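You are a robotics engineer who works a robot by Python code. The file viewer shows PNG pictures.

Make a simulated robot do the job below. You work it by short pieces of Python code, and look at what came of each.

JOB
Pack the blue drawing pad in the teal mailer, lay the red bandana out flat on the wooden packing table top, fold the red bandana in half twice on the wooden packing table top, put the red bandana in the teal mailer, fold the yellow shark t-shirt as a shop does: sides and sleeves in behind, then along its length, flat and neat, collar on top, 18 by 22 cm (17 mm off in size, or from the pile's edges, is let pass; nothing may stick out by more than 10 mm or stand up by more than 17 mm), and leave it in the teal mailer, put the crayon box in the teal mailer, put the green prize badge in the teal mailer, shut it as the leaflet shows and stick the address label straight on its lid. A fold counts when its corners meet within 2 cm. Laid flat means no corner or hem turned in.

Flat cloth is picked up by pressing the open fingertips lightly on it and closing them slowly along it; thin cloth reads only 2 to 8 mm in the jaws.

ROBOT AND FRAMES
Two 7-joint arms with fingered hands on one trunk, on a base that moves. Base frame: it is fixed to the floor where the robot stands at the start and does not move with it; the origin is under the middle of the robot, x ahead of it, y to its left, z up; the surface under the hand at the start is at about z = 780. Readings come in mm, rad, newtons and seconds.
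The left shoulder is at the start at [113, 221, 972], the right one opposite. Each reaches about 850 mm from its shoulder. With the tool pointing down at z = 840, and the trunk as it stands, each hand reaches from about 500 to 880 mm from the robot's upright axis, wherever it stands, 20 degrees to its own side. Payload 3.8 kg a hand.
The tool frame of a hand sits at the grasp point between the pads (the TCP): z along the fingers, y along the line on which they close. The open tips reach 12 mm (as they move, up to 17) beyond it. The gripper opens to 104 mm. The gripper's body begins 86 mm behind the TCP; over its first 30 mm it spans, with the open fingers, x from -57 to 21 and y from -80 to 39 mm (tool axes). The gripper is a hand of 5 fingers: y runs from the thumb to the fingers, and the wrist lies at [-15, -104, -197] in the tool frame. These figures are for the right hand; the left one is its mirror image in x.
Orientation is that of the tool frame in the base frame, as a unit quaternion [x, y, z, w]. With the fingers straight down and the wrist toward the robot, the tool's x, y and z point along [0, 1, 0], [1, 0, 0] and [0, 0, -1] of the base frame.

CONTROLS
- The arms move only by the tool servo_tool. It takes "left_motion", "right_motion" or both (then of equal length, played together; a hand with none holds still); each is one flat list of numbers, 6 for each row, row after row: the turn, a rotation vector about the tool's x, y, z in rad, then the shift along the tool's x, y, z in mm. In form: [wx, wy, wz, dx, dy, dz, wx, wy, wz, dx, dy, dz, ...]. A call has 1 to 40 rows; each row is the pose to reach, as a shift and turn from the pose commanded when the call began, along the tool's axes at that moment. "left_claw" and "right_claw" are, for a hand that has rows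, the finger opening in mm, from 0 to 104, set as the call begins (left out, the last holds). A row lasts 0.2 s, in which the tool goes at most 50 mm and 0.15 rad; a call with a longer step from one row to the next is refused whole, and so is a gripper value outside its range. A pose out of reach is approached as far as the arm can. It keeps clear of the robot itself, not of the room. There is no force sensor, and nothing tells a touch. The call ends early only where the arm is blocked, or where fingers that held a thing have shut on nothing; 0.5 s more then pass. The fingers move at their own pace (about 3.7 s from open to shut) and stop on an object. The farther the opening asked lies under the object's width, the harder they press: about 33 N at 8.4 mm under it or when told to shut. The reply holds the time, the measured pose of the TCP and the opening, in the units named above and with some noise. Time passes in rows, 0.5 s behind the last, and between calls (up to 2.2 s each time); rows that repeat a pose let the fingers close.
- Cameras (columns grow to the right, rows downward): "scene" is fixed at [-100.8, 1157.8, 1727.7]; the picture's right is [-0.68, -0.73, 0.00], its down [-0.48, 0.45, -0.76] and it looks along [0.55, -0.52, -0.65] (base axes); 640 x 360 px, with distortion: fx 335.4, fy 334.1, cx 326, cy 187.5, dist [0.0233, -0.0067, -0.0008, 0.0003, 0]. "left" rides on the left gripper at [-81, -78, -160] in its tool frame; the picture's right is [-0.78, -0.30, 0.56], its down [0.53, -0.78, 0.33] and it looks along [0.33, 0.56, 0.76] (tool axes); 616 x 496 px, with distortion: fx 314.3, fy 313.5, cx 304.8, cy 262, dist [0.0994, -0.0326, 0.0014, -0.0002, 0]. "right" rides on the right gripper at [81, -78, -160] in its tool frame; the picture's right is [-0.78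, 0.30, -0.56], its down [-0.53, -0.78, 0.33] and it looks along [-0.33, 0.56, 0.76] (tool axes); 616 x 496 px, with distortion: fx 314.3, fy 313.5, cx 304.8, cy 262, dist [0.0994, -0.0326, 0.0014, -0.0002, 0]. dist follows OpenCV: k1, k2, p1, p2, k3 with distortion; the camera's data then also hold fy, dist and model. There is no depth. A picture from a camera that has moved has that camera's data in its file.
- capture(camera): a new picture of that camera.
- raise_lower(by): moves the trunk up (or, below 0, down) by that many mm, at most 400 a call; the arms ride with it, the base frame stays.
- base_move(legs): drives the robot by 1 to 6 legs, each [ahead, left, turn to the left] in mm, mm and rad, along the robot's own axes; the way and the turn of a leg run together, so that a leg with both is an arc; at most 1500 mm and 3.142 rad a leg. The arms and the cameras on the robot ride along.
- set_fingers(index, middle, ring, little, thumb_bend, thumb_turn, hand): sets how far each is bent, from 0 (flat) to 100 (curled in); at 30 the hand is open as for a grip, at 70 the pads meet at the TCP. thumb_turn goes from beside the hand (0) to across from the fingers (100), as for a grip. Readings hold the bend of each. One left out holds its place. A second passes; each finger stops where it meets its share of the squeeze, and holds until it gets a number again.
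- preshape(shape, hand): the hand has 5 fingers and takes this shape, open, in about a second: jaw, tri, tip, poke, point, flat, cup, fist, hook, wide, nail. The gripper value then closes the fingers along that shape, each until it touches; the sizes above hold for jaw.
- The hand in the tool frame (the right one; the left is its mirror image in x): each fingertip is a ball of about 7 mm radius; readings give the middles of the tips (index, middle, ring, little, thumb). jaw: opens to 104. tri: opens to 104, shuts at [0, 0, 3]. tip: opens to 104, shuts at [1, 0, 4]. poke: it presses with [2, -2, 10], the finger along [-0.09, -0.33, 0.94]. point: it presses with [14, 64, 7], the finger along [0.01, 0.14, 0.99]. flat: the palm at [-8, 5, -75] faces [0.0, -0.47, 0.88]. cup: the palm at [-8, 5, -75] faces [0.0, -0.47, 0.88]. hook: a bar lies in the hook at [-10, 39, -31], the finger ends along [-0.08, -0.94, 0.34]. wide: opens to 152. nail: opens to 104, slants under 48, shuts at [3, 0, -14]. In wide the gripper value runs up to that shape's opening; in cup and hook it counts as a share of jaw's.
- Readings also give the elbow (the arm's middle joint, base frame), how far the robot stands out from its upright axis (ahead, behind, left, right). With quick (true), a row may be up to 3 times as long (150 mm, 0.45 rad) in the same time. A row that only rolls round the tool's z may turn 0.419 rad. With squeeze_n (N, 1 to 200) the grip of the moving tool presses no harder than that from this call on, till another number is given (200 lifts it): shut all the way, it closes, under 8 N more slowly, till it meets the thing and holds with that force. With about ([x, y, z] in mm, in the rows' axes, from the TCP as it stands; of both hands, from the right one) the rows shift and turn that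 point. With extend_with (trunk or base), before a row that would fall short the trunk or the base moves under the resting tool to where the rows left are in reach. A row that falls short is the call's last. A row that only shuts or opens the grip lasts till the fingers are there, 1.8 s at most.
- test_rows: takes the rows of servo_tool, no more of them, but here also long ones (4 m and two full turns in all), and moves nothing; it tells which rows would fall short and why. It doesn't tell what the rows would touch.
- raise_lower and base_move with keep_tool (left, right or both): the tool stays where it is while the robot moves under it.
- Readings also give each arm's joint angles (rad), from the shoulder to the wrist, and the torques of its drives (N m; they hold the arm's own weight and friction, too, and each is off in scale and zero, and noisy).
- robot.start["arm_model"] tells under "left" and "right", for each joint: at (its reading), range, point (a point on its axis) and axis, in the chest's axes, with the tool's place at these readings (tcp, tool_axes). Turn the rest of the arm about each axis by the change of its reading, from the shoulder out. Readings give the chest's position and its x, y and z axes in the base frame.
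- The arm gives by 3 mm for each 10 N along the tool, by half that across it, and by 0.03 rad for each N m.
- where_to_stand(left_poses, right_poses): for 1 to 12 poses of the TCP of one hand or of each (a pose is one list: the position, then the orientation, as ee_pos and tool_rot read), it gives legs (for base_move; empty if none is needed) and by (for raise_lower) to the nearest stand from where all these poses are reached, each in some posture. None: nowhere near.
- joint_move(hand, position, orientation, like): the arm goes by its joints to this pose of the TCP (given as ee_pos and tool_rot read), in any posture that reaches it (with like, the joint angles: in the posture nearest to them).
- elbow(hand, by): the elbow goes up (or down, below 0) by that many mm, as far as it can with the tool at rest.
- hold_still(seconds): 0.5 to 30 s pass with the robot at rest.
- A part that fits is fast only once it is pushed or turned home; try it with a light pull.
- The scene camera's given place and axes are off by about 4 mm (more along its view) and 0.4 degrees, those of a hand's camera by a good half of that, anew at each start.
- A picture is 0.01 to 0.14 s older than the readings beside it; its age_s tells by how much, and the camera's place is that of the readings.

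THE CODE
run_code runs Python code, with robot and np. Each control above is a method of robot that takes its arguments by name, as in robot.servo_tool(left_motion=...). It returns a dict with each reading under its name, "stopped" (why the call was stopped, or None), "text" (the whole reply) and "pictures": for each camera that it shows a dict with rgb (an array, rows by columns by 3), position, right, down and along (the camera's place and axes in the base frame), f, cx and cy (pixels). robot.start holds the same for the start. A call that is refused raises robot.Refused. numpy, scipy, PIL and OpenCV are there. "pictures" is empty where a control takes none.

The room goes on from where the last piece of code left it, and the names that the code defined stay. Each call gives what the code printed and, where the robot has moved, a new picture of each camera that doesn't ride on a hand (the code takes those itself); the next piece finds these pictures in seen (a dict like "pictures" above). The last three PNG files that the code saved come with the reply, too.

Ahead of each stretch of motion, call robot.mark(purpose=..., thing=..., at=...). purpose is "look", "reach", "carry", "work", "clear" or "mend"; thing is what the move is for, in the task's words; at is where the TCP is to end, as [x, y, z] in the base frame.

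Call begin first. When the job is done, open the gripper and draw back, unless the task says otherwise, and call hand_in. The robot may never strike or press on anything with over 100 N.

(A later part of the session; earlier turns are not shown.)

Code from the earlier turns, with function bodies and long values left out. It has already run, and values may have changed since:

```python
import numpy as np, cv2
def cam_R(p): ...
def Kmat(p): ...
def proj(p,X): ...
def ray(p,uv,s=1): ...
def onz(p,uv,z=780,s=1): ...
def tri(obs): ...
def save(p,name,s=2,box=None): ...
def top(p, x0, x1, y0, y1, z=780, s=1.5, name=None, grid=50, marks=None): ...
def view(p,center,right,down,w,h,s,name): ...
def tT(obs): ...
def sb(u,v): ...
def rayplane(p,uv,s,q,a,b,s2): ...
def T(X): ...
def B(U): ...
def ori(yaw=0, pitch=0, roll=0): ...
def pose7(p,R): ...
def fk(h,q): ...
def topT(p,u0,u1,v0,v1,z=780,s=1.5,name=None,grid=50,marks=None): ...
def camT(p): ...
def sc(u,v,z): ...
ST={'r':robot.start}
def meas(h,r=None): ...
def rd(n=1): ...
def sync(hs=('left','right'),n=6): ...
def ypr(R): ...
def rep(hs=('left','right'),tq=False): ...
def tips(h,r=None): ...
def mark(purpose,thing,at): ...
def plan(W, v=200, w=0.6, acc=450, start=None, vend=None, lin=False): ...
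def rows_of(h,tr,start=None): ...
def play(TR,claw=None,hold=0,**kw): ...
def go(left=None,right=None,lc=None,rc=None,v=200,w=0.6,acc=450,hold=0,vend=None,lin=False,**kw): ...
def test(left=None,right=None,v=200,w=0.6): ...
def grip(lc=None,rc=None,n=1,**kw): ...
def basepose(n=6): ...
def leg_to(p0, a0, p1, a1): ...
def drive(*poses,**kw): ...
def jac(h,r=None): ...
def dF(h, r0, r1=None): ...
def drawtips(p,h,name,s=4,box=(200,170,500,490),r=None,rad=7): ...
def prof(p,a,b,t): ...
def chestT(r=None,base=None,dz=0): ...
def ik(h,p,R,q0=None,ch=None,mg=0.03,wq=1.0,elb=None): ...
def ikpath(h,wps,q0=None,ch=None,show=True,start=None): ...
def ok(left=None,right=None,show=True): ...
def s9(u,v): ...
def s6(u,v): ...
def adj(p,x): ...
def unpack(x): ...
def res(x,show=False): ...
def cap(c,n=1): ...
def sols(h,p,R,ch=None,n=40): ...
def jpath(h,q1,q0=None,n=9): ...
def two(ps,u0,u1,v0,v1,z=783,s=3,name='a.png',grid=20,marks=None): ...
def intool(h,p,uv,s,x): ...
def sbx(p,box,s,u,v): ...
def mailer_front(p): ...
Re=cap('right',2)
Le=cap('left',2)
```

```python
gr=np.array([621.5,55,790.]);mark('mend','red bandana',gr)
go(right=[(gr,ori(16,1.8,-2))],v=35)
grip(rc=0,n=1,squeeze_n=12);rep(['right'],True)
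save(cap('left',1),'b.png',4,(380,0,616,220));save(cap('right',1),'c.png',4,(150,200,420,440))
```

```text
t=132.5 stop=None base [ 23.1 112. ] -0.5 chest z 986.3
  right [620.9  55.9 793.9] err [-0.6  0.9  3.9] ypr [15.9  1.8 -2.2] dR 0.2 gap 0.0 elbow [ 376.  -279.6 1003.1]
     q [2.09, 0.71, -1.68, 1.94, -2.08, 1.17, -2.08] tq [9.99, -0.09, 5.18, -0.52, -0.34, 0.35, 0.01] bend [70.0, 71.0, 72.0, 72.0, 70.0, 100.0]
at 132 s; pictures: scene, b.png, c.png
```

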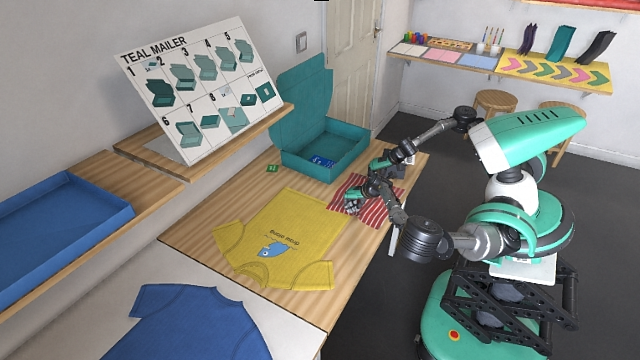

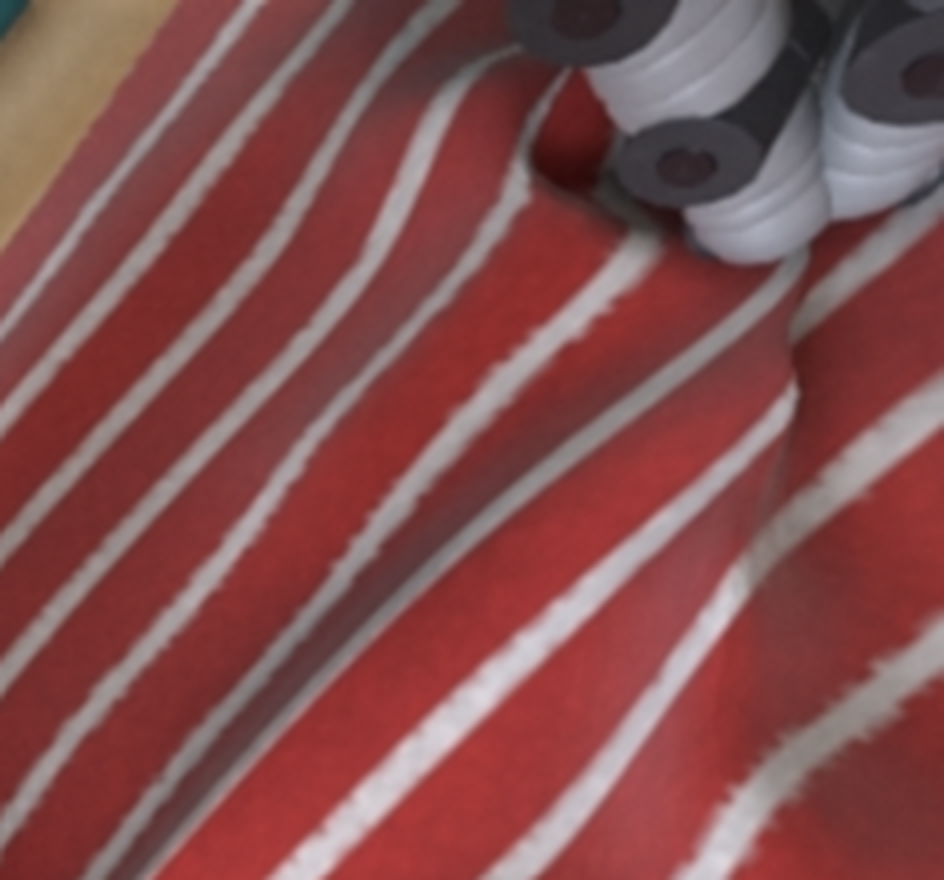

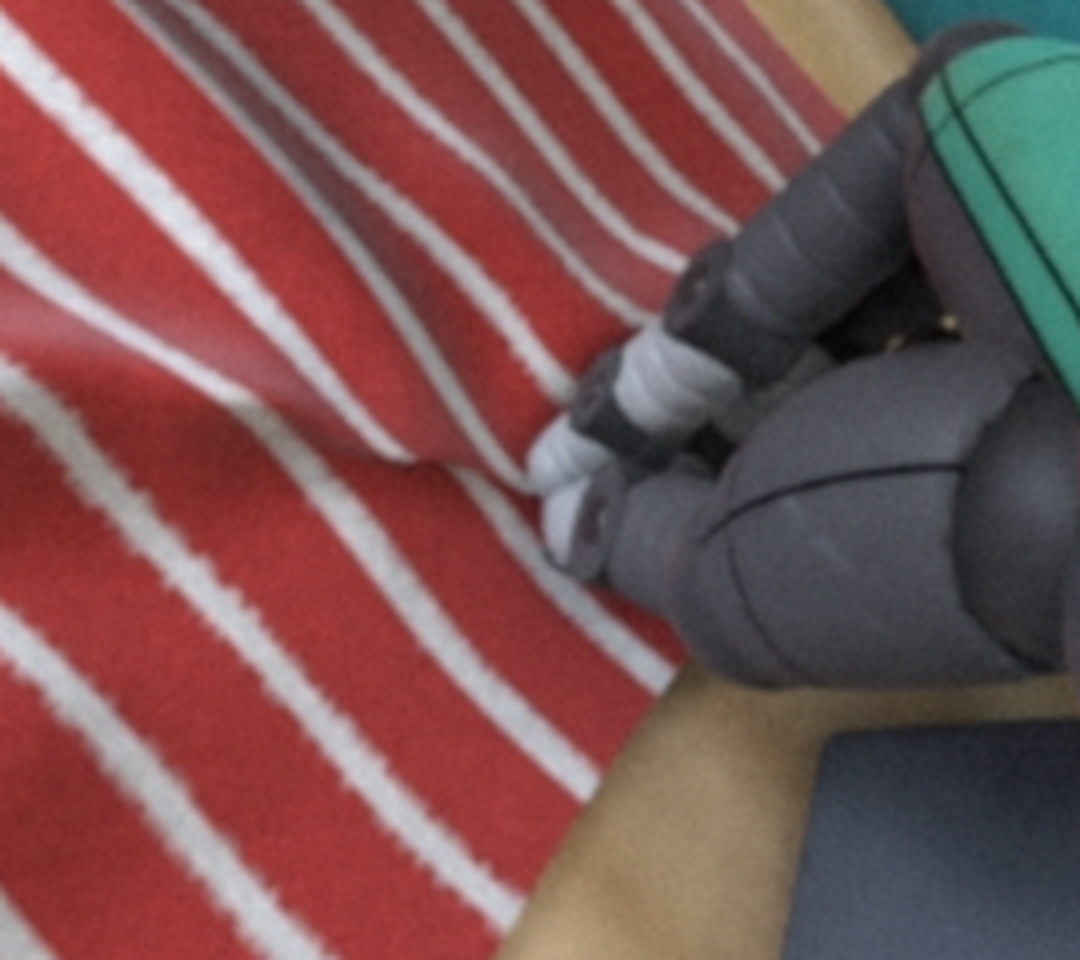

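```python
mark('mend','red bandana',[606,56,806])
grip(rc=36,n=1,squeeze_n=25)
go(right=[([620,55,801],None),([606,56,806],ori(16,0.8,-1))],v=15,rc=76,hold=0)
rep(['right']);print(ST['r']['right_fingertips'])
Re=cap('right',2);Le=cap('left',2);two([Le,Re],470,780,-10,310,z=782,s=2.5)
```

```text
t=136.2 stop=None base [ 23.1 112. ] -0.5 chest z 986.1
  right [606.   55.8 805.5] err [-0.  -0.2 -0.5] ypr [16.   1.  -1.3] dR 0.3 gap 75.9 elbow [ 370.9 -284.2 1006.9]
[[6.0, 44.9, 3.2], [-11.4, 45.7, 3.7], [-28.2, 45.8, 1.0], [-41.3, 45.7, -13.1], [0.2, -45.9, 4.1]]
at 136 s; pictures: scene, t.png, a.png
```

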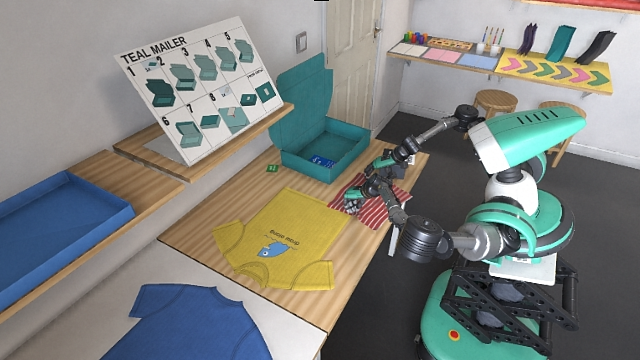

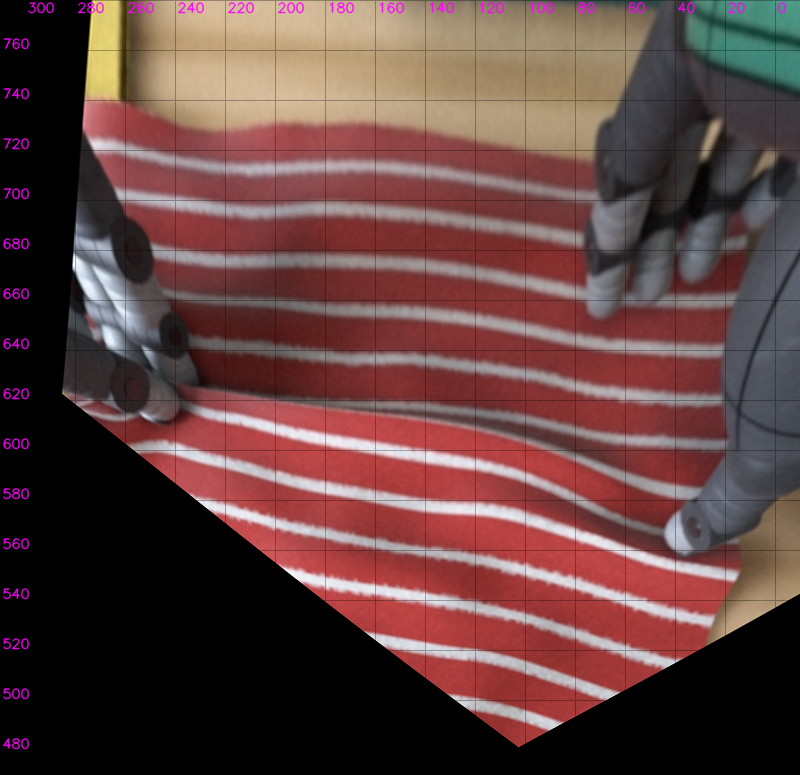

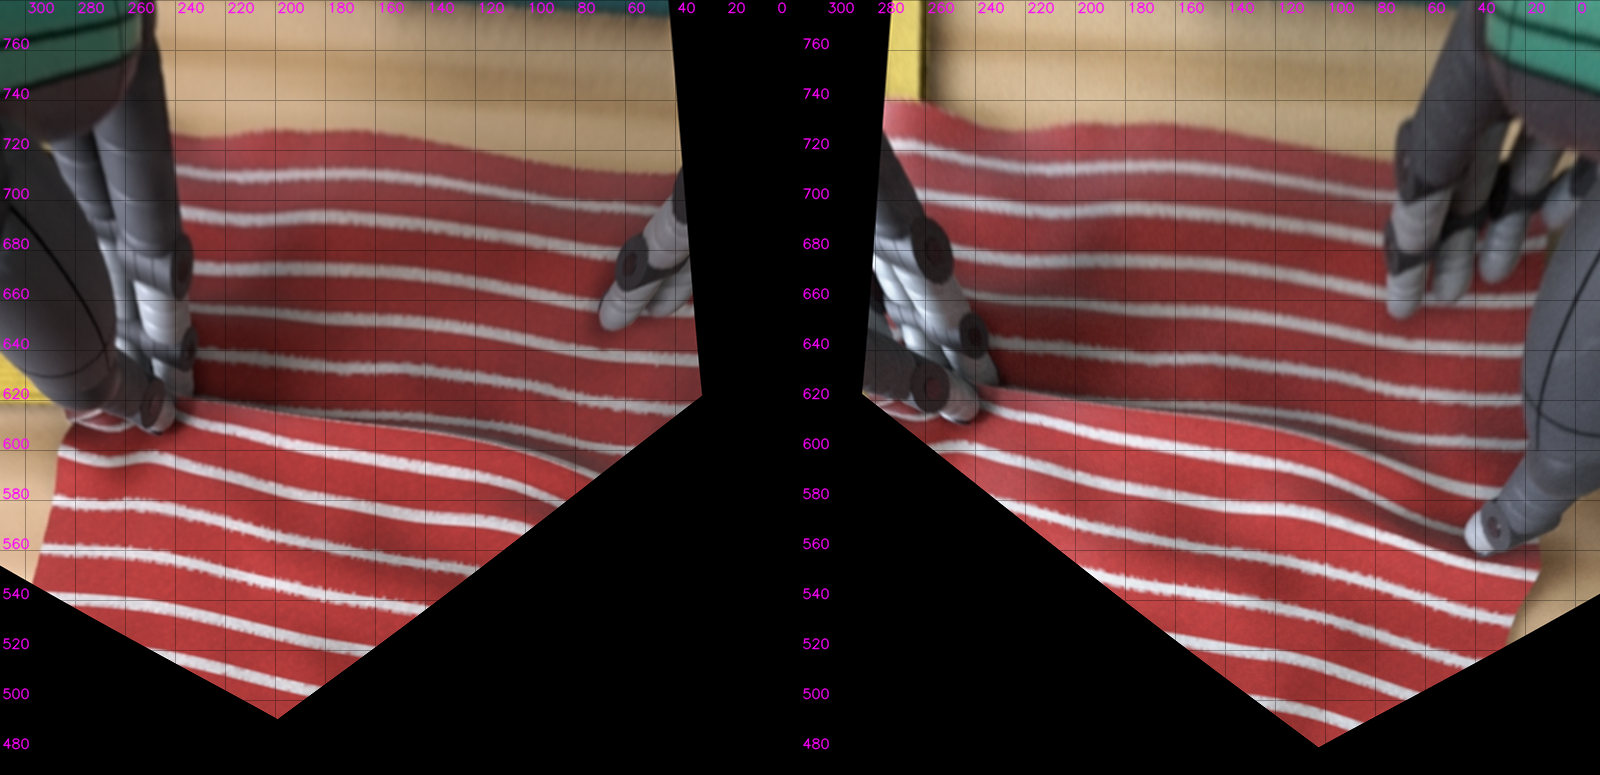

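```python
gr=np.array([587,58,789.5]);mark('mend','red bandana',gr)
go(right=[([588,58,803],ori(14,0.3,-1)),(gr,None)],v=40);rep(['right']);print(tips('right'))
grip(rc=40,n=1);rep(['right']);print(tips('right'))
Re=cap('right',2);Le=cap('left',2);two([Le,Re],470,780,-10,310,z=782,s=2.5)
```

```text
t=137.6 stop=None base [ 23.1 112. ] -0.5 chest z 985.8
  right [587.5  58.  792.8] err [0.5 0.  3.3] ypr [13.7  0.6 -1. ] dR 0.4 gap 75.5 elbow [ 370.4 -286.3 1007. ]
[[629.7  74.5 789.9]
 [634.6  57.8 789.7]
 [638.6  41.5 792.7]
 [641.5  29.  807.1]
 [542.   46.5 789. ]]
t=139.4 stop=None base [ 23.1 112. ] -0.5 chest z 985.5
  right [587.4  58.5 791.5] err [0.4 0.5 2. ] ypr [13.9  0.8 -0.9] dR 0.5 gap 24.4 elbow [ 370.4 -286.3 1006. ]
[[598.8  67.  789. ]
 [606.5  52.3 789.8]
 [608.5  36.7 792.7]
 [613.6  22.2 804.4]
 [577.2  56.9 791.1]]
at 140 s; pictures: scene, t.png, a.png
```

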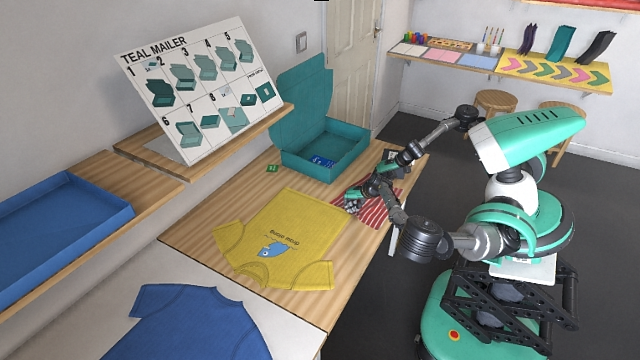

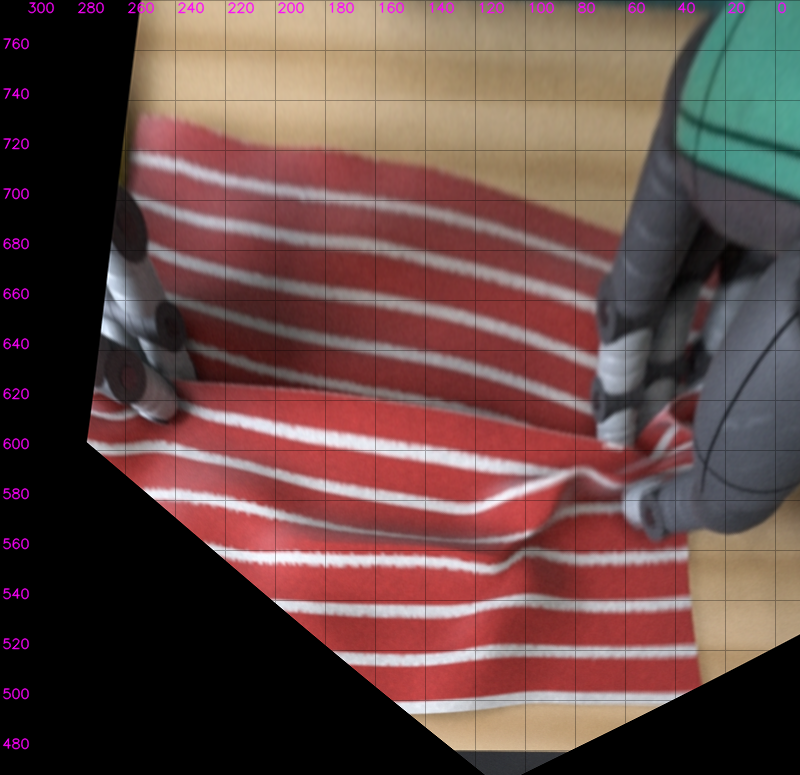

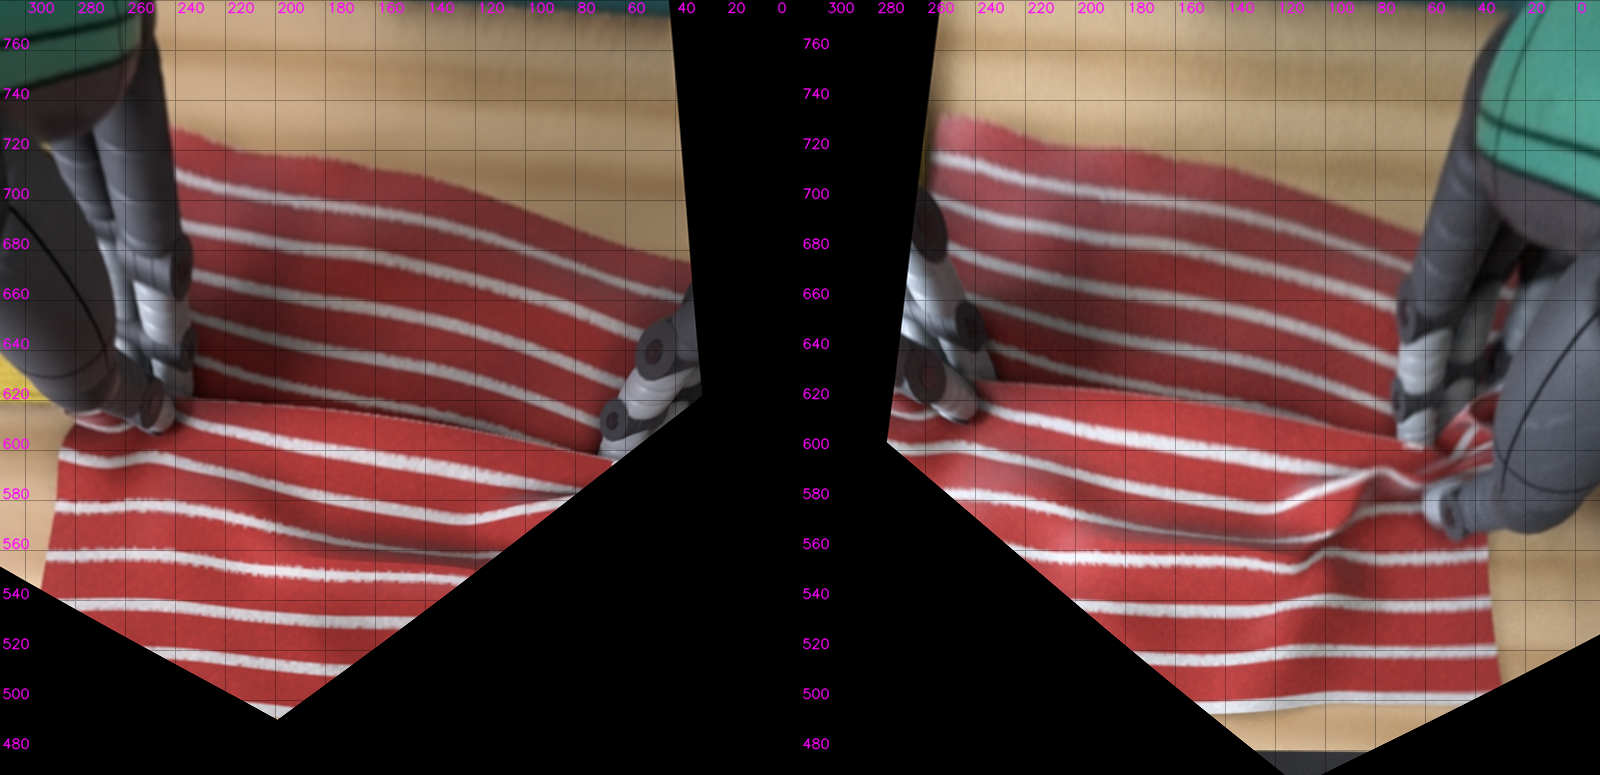

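```python
mark('work','red bandana',[695,246,922])
grip(rc=0,n=1);rep(['right'],True)
Wl=[([628,246,835],None),([690,246,922],None)];Wr=[([600,58,825],None),([690,56,899],ori(16,0,-1))]
if ok(left=Wl,right=Wr): go(left=Wl,right=Wr,v=110,acc=250)
rep()
save(cap('left',1),'a.png');save(cap('right',1),'b.png');save(cap('scene',3),'c.png',7,(290,110,450,250))
```

```text
t=140.8 stop=None base [ 23.  111.9] -0.5 chest z 985.6
  right [587.1  58.5 792.6] err [0.1 0.5 3.1] ypr [13.9  0.8 -0.9] dR 0.5 gap 10.5 elbow [ 370.4 -286.3 1006. ]
     q [2.11, 0.74, -1.69, 2.05, -2.08, 1.23, -1.96] tq [10.19, 0.02, 5.43, 0.3, 0.04, 0.31, 0.01] bend [70.0, 69.0, 70.0, 70.0, 67.0, 100.0]
t=143.7 stop=None base [ 23.  111.9] -0.5 chest z 985.5
  left [690.2 244.9 923.6] err [ 0.2 -1.1  1.6] ypr [-15.9  -0.1   1.7] dR 0.3 gap 0.0 elbow [ 339.1  493.4 1110. ]
  right [690.2  55.9 898.2] err [ 0.2 -0.1 -0.8] ypr [16.  -0.1 -1. ] dR 0.1 gap 1.8 elbow [ 392.9 -238.8 1038. ]
at 145 s; pictures: scene, a.png, b.png, c.png
```

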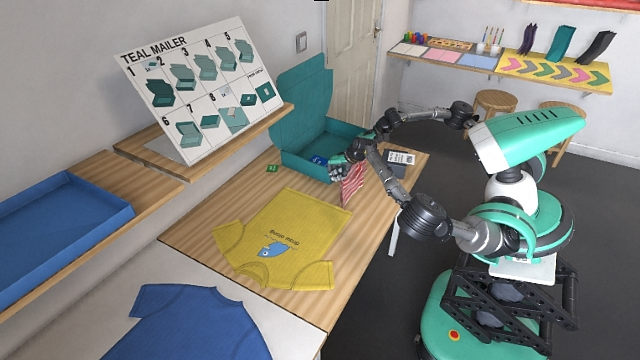

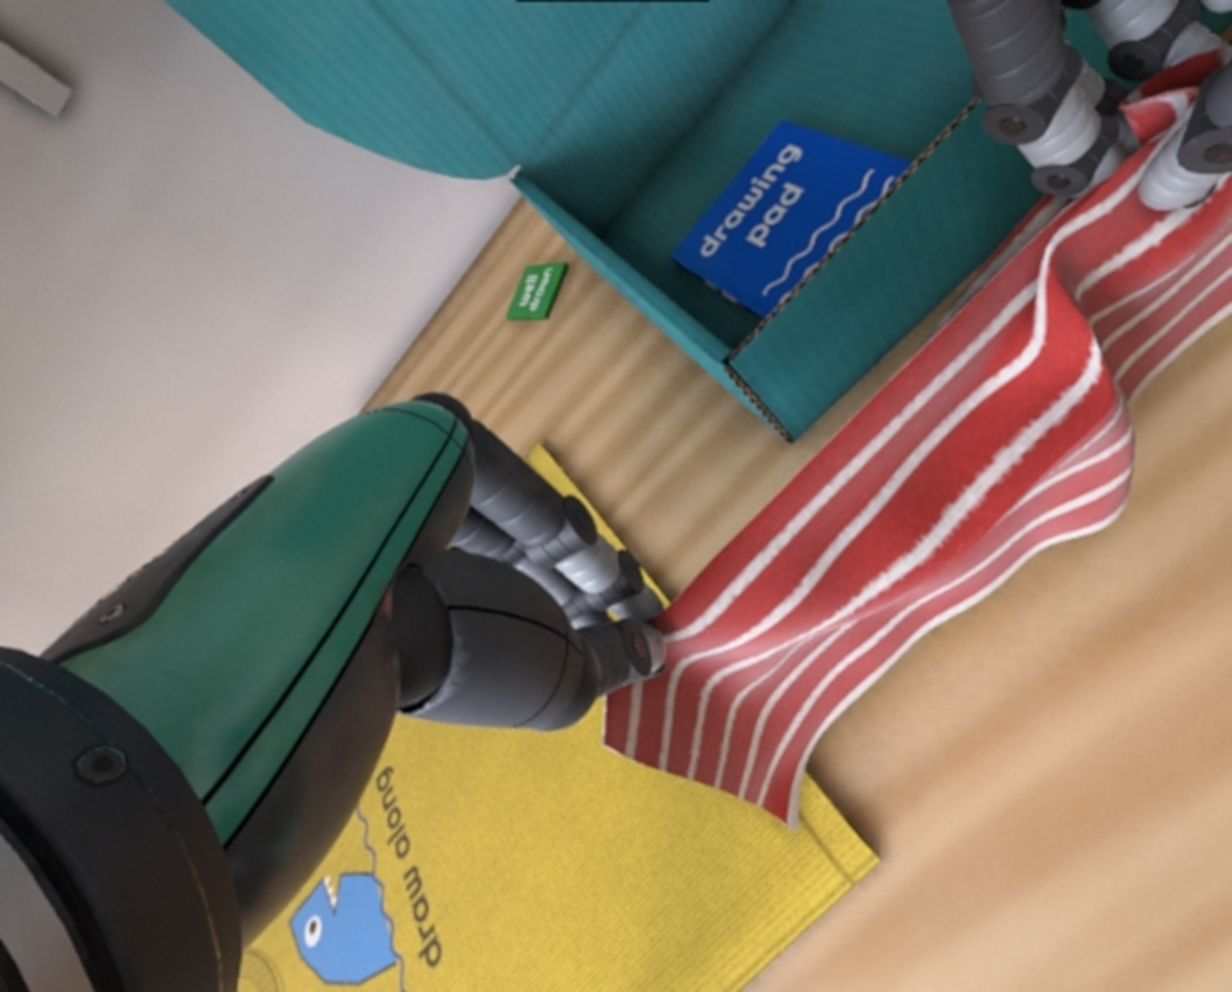

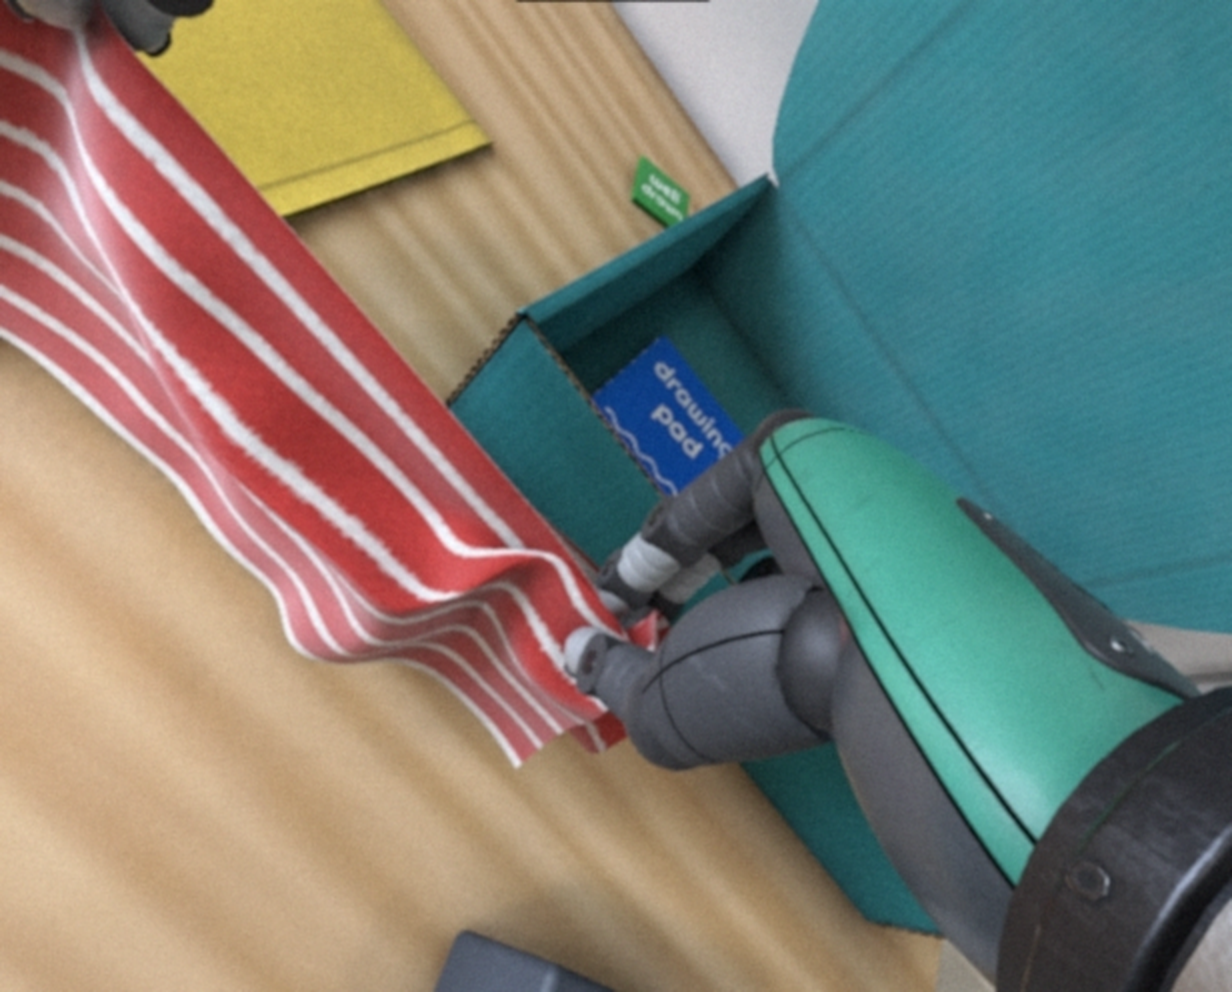

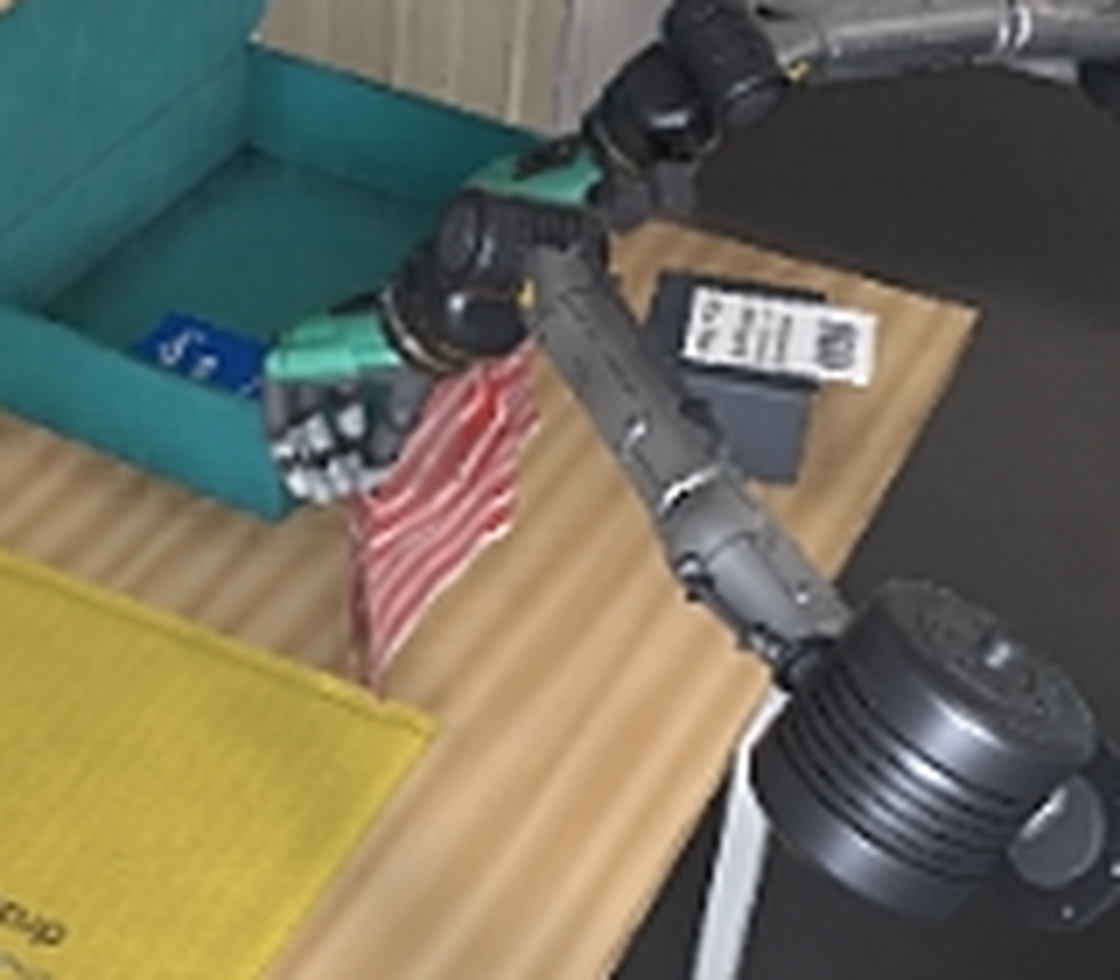

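```python
Wl=[([672,254,917],None),([635,256,900],None),([585,256,862],None),([548,256,820],ori(-16,3,2)),([528,256,796],ori(-16,6,2))]
Wr=[([672,53,893],None),([640,52,879],None),([598,52,851],ori(16,8,-1)),([568,52,820],ori(16,20,-1)),([552,52,803],ori(16,30,-1))]
mark('work','red bandana',Wl[-1][0])
if ok(left=Wl,right=Wr): go(left=Wl,right=Wr,v=110,acc=250)
rep()
Re=cap('right',1);Le=cap('left',1);two([Le,Re],470,780,-10,310,z=784,s=2.5);topT(cap('scene',4),420,820,-100,340,s=2.5,name='c.png');save(Re,'b.png')
```

```text
t=147.7 stop=None base [ 23. 112.] -0.5 chest z 985.9
  left [527.5 253.5 799.3] err [-0.5 -2.5  3.3] ypr [-16.    5.9   1.5] dR 0.5 gap 0.0 elbow [ 263.9  583.4 1053.2]
  right [552.5  54.3 803.5] err [0.5 2.3 0.5] ypr [16.2 29.2 -1. ] dR 0.9 gap 1.1 elbow [ 333.7 -325.8 1011. ]
at 148 s; pictures: scene, a.png, c.png, b.png
```

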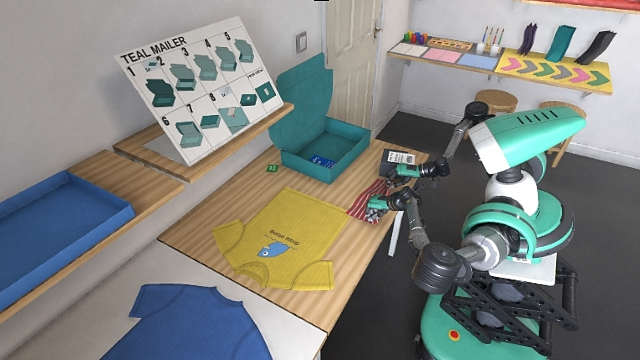

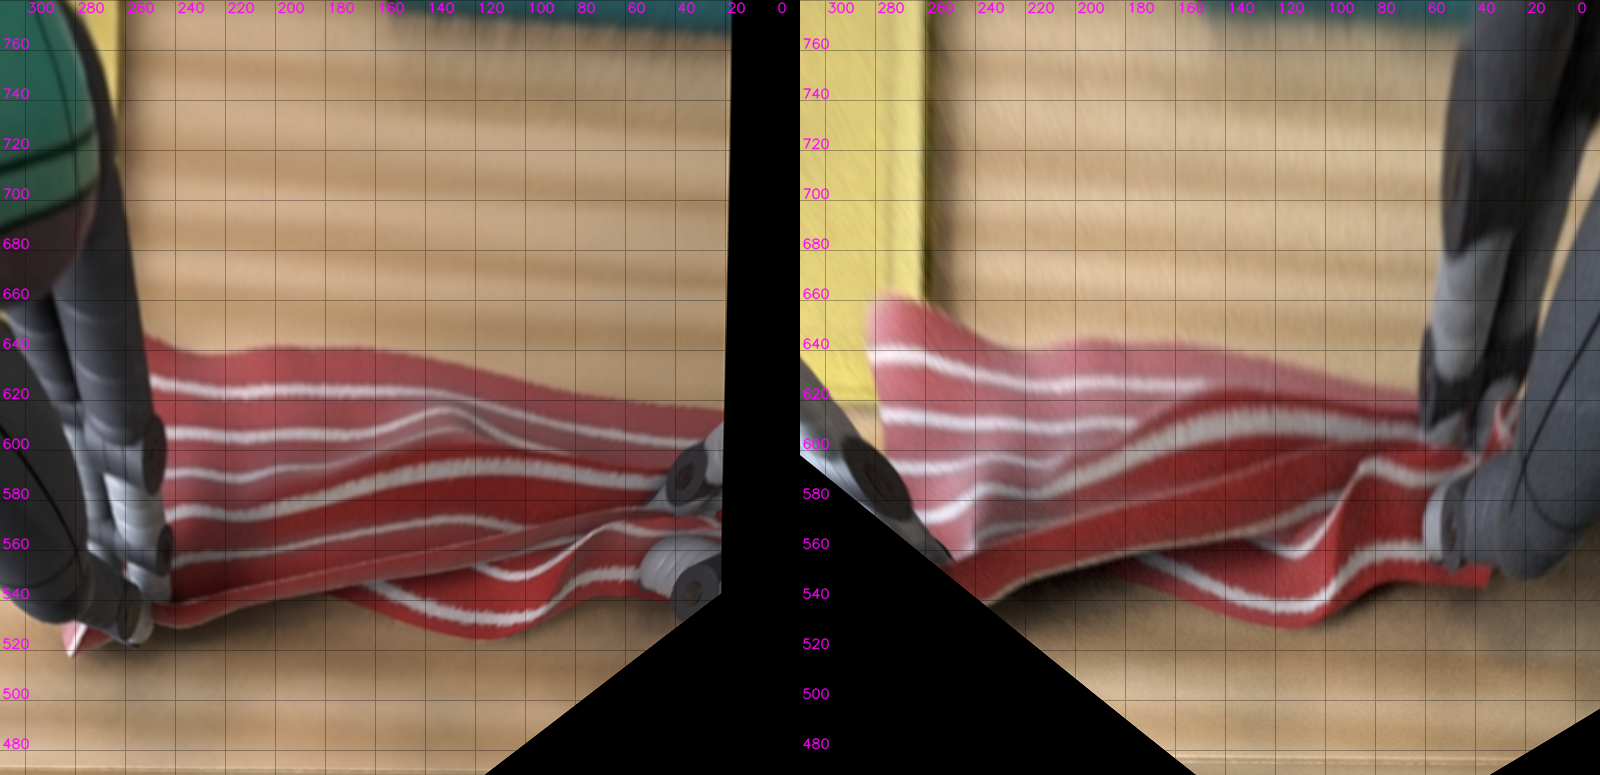

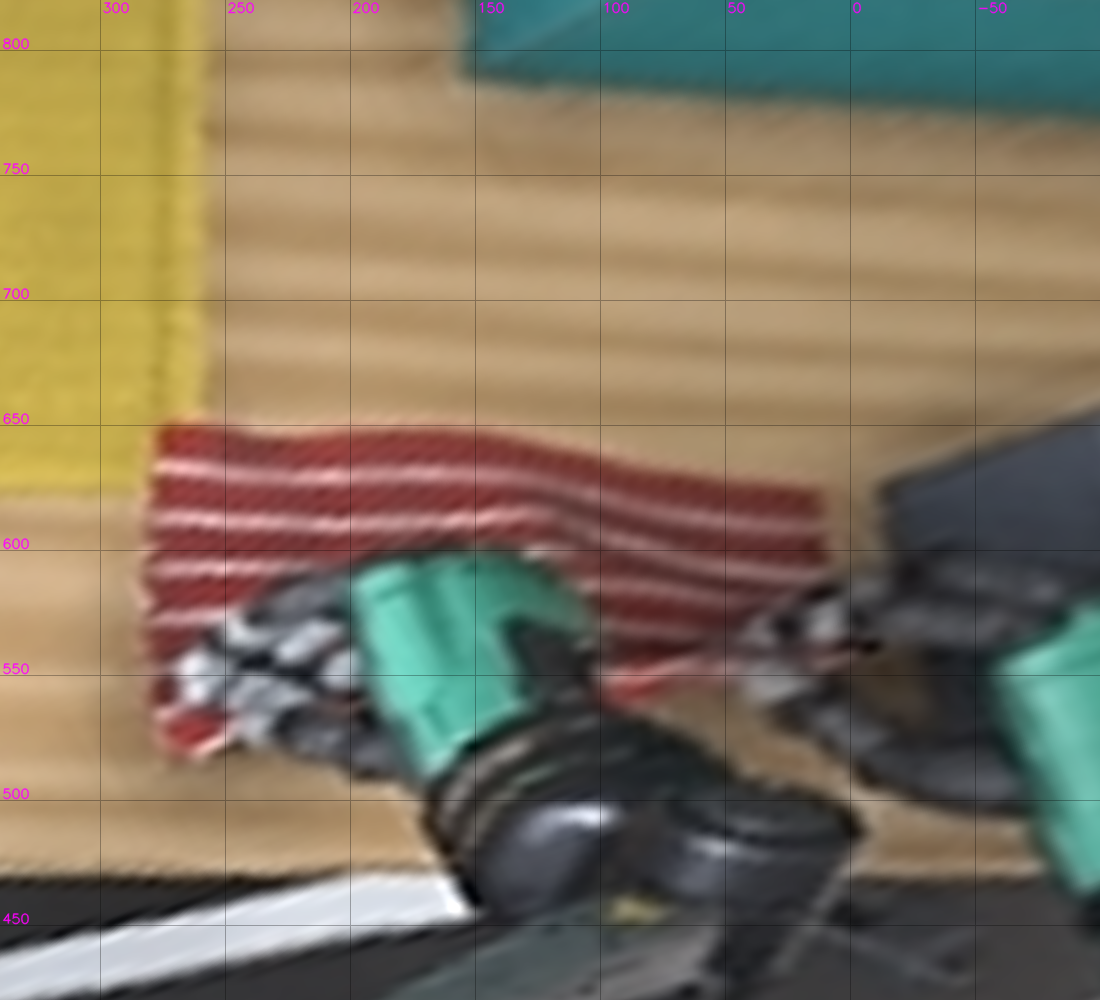

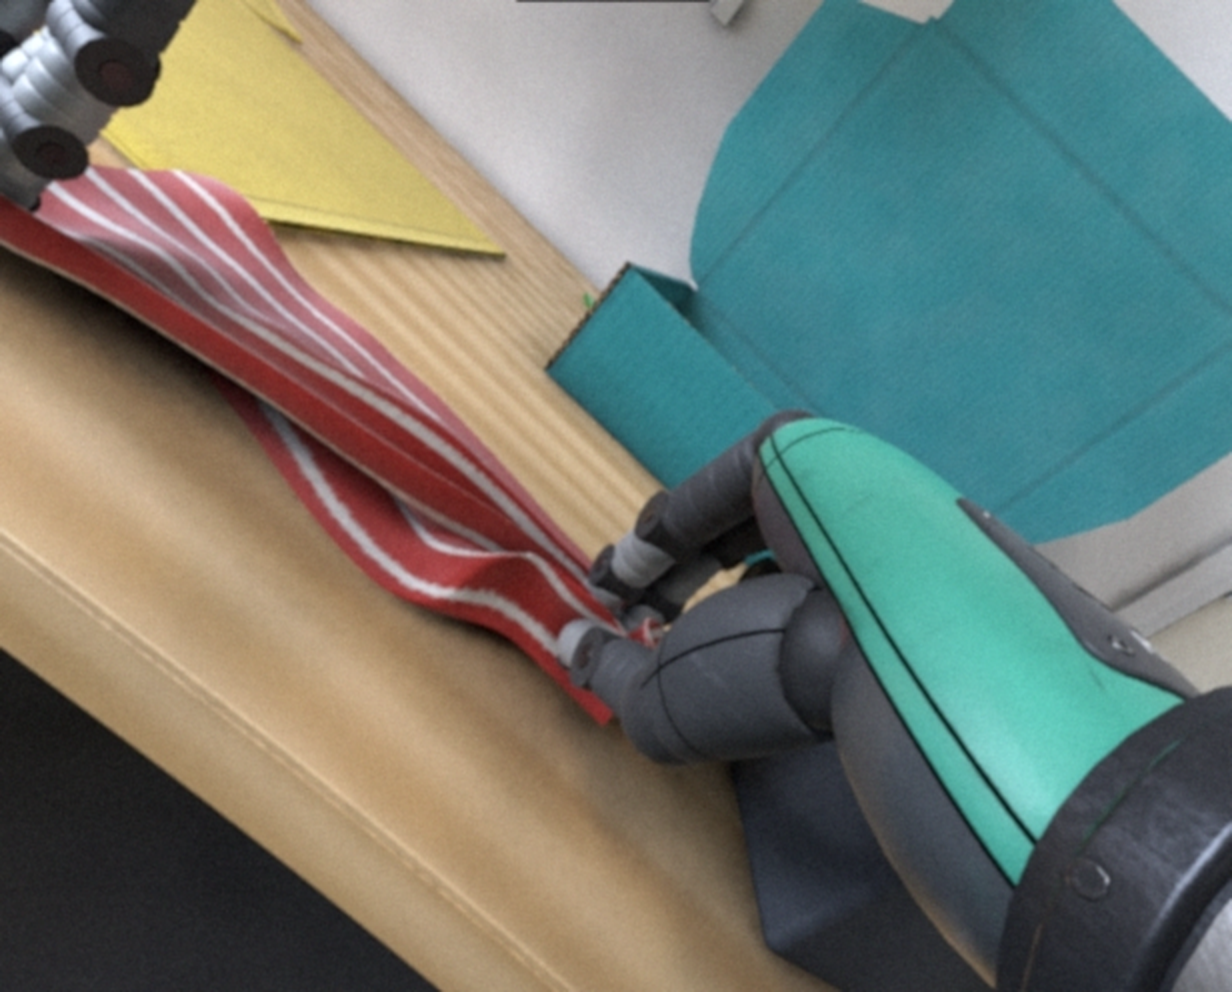

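```python
Wl=[([527,252,801],None),([520,252,812],ori(-16,3,2)),([520,255,830],ori(-16,0,2)),([525,262,860],None),([535,270,890],ori(-20))]
Wr=[([550,54,810],None),([535,54,809],ori(14,18,-1)),([505,54,806],ori(12,8,-1)),([490,54,820],ori(12,0,0)),([505,50,885],ori(12,0,0))]
mark('clear','red bandana',Wl[-1][0])
if ok(left=Wl,right=Wr):
    go(left=Wl[:1],right=Wr[:1],v=15,lc=26,rc=30,hold=1)
    go(left=Wl[1:],right=Wr[1:],v=70)
rep()
Re=cap('right',2);Le=cap('left',2);two([Le,Re],450,700,-10,310,z=784,s=2.5);topT(cap('scene',4),420,820,-100,340,s=2.5,name='c.png');save(Re,'b.png')
```

```text
t=152.0 stop=None base [ 23.  111.9] -0.5 chest z 986.1
  left [534.8 269.4 892.3] err [-0.2 -0.6  2.3] ypr [-20.1   0.2   0. ] dR 0.2 gap 26.6 elbow [ 245.1  584.  1076.1]
  right [507.5  50.1 887. ] err [2.5 0.1 2. ] ypr [11.9 -0.9 -0.3] dR 1.0 gap 28.8 elbow [ 330.4 -303.8 1080. ]
at 152 s; pictures: scene, a.png, c.png, b.png
```

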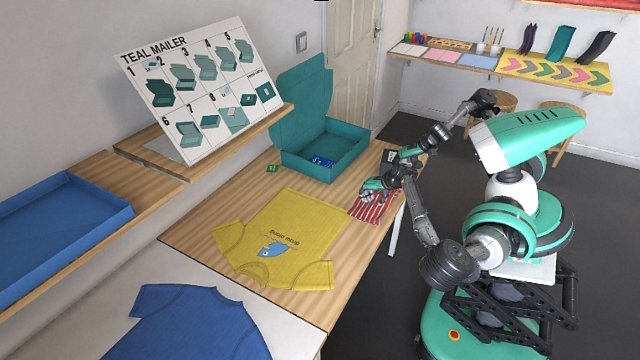

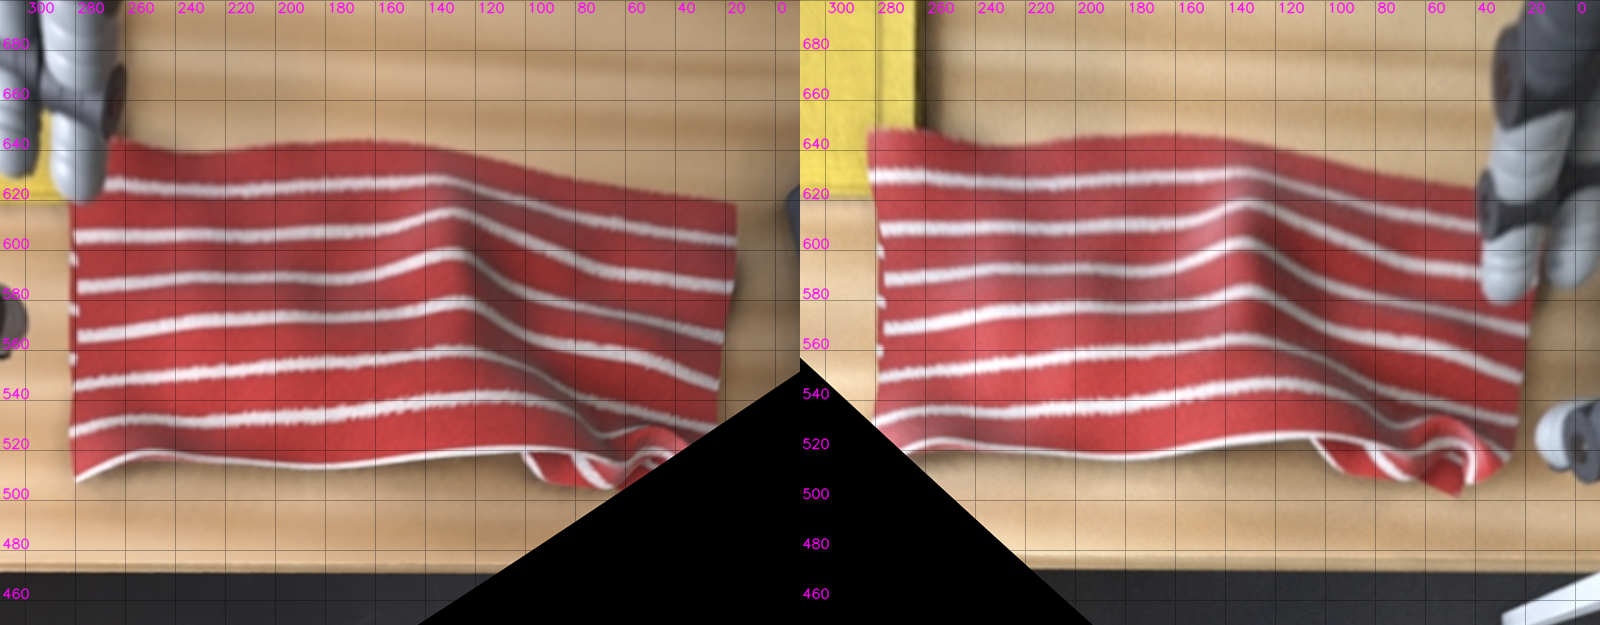

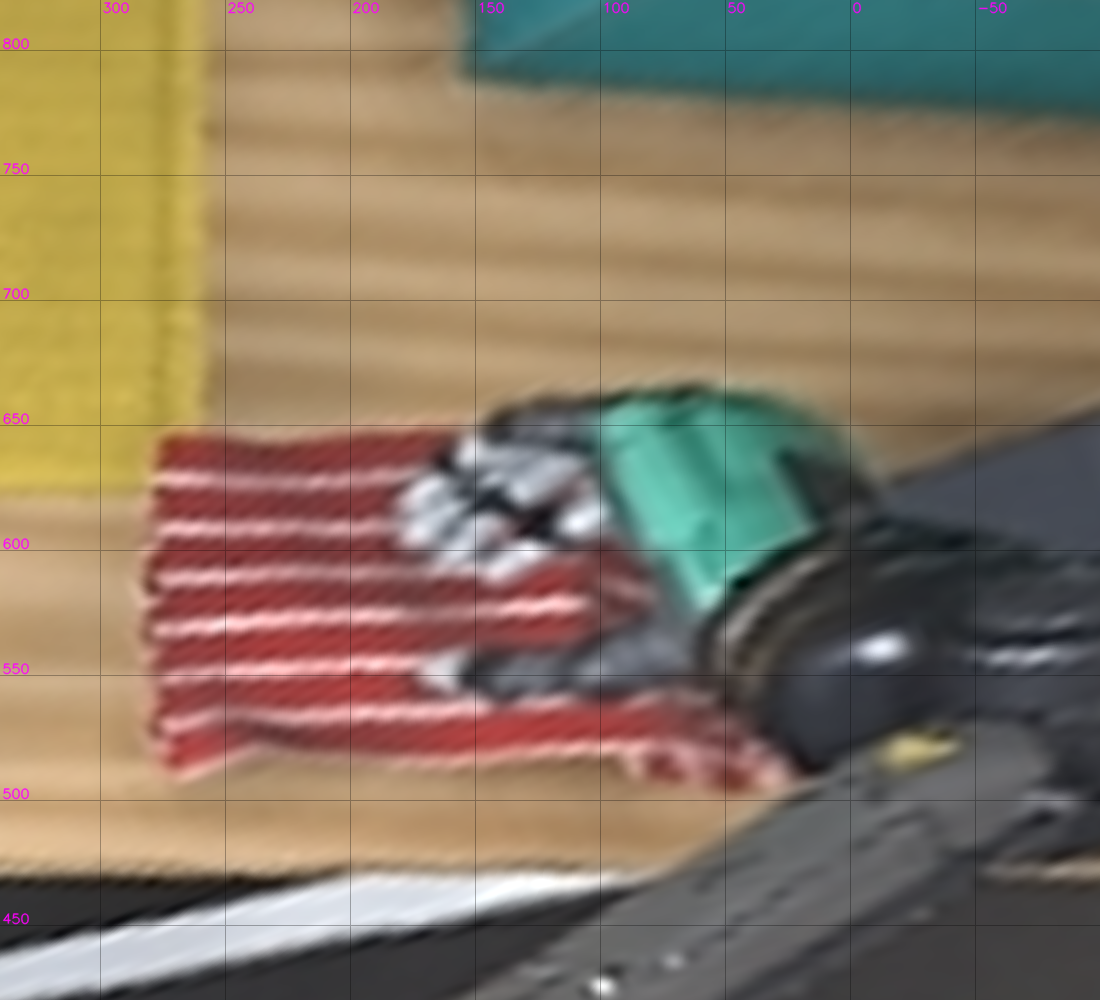

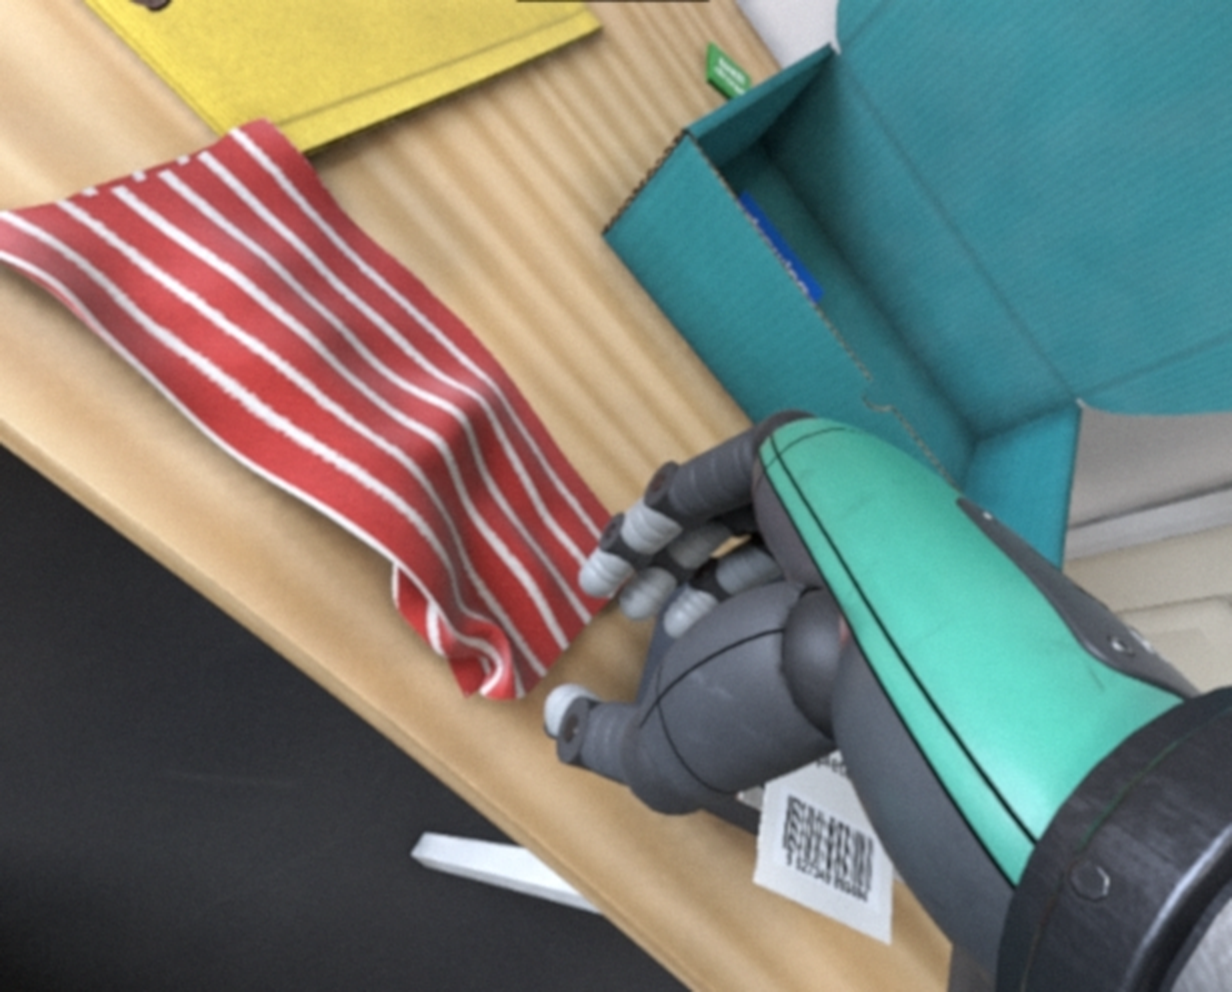

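```python
Re=cap('right',8);save(Re,'a.png',10,(180,255,300,365));Le=cap('left',6);save(Le,'b.png',2)
save(cap('scene',10),'c.png',14,(345,190,400,230))
```

```text
at 152 s; pictures: a.png, b.png, c.png
```

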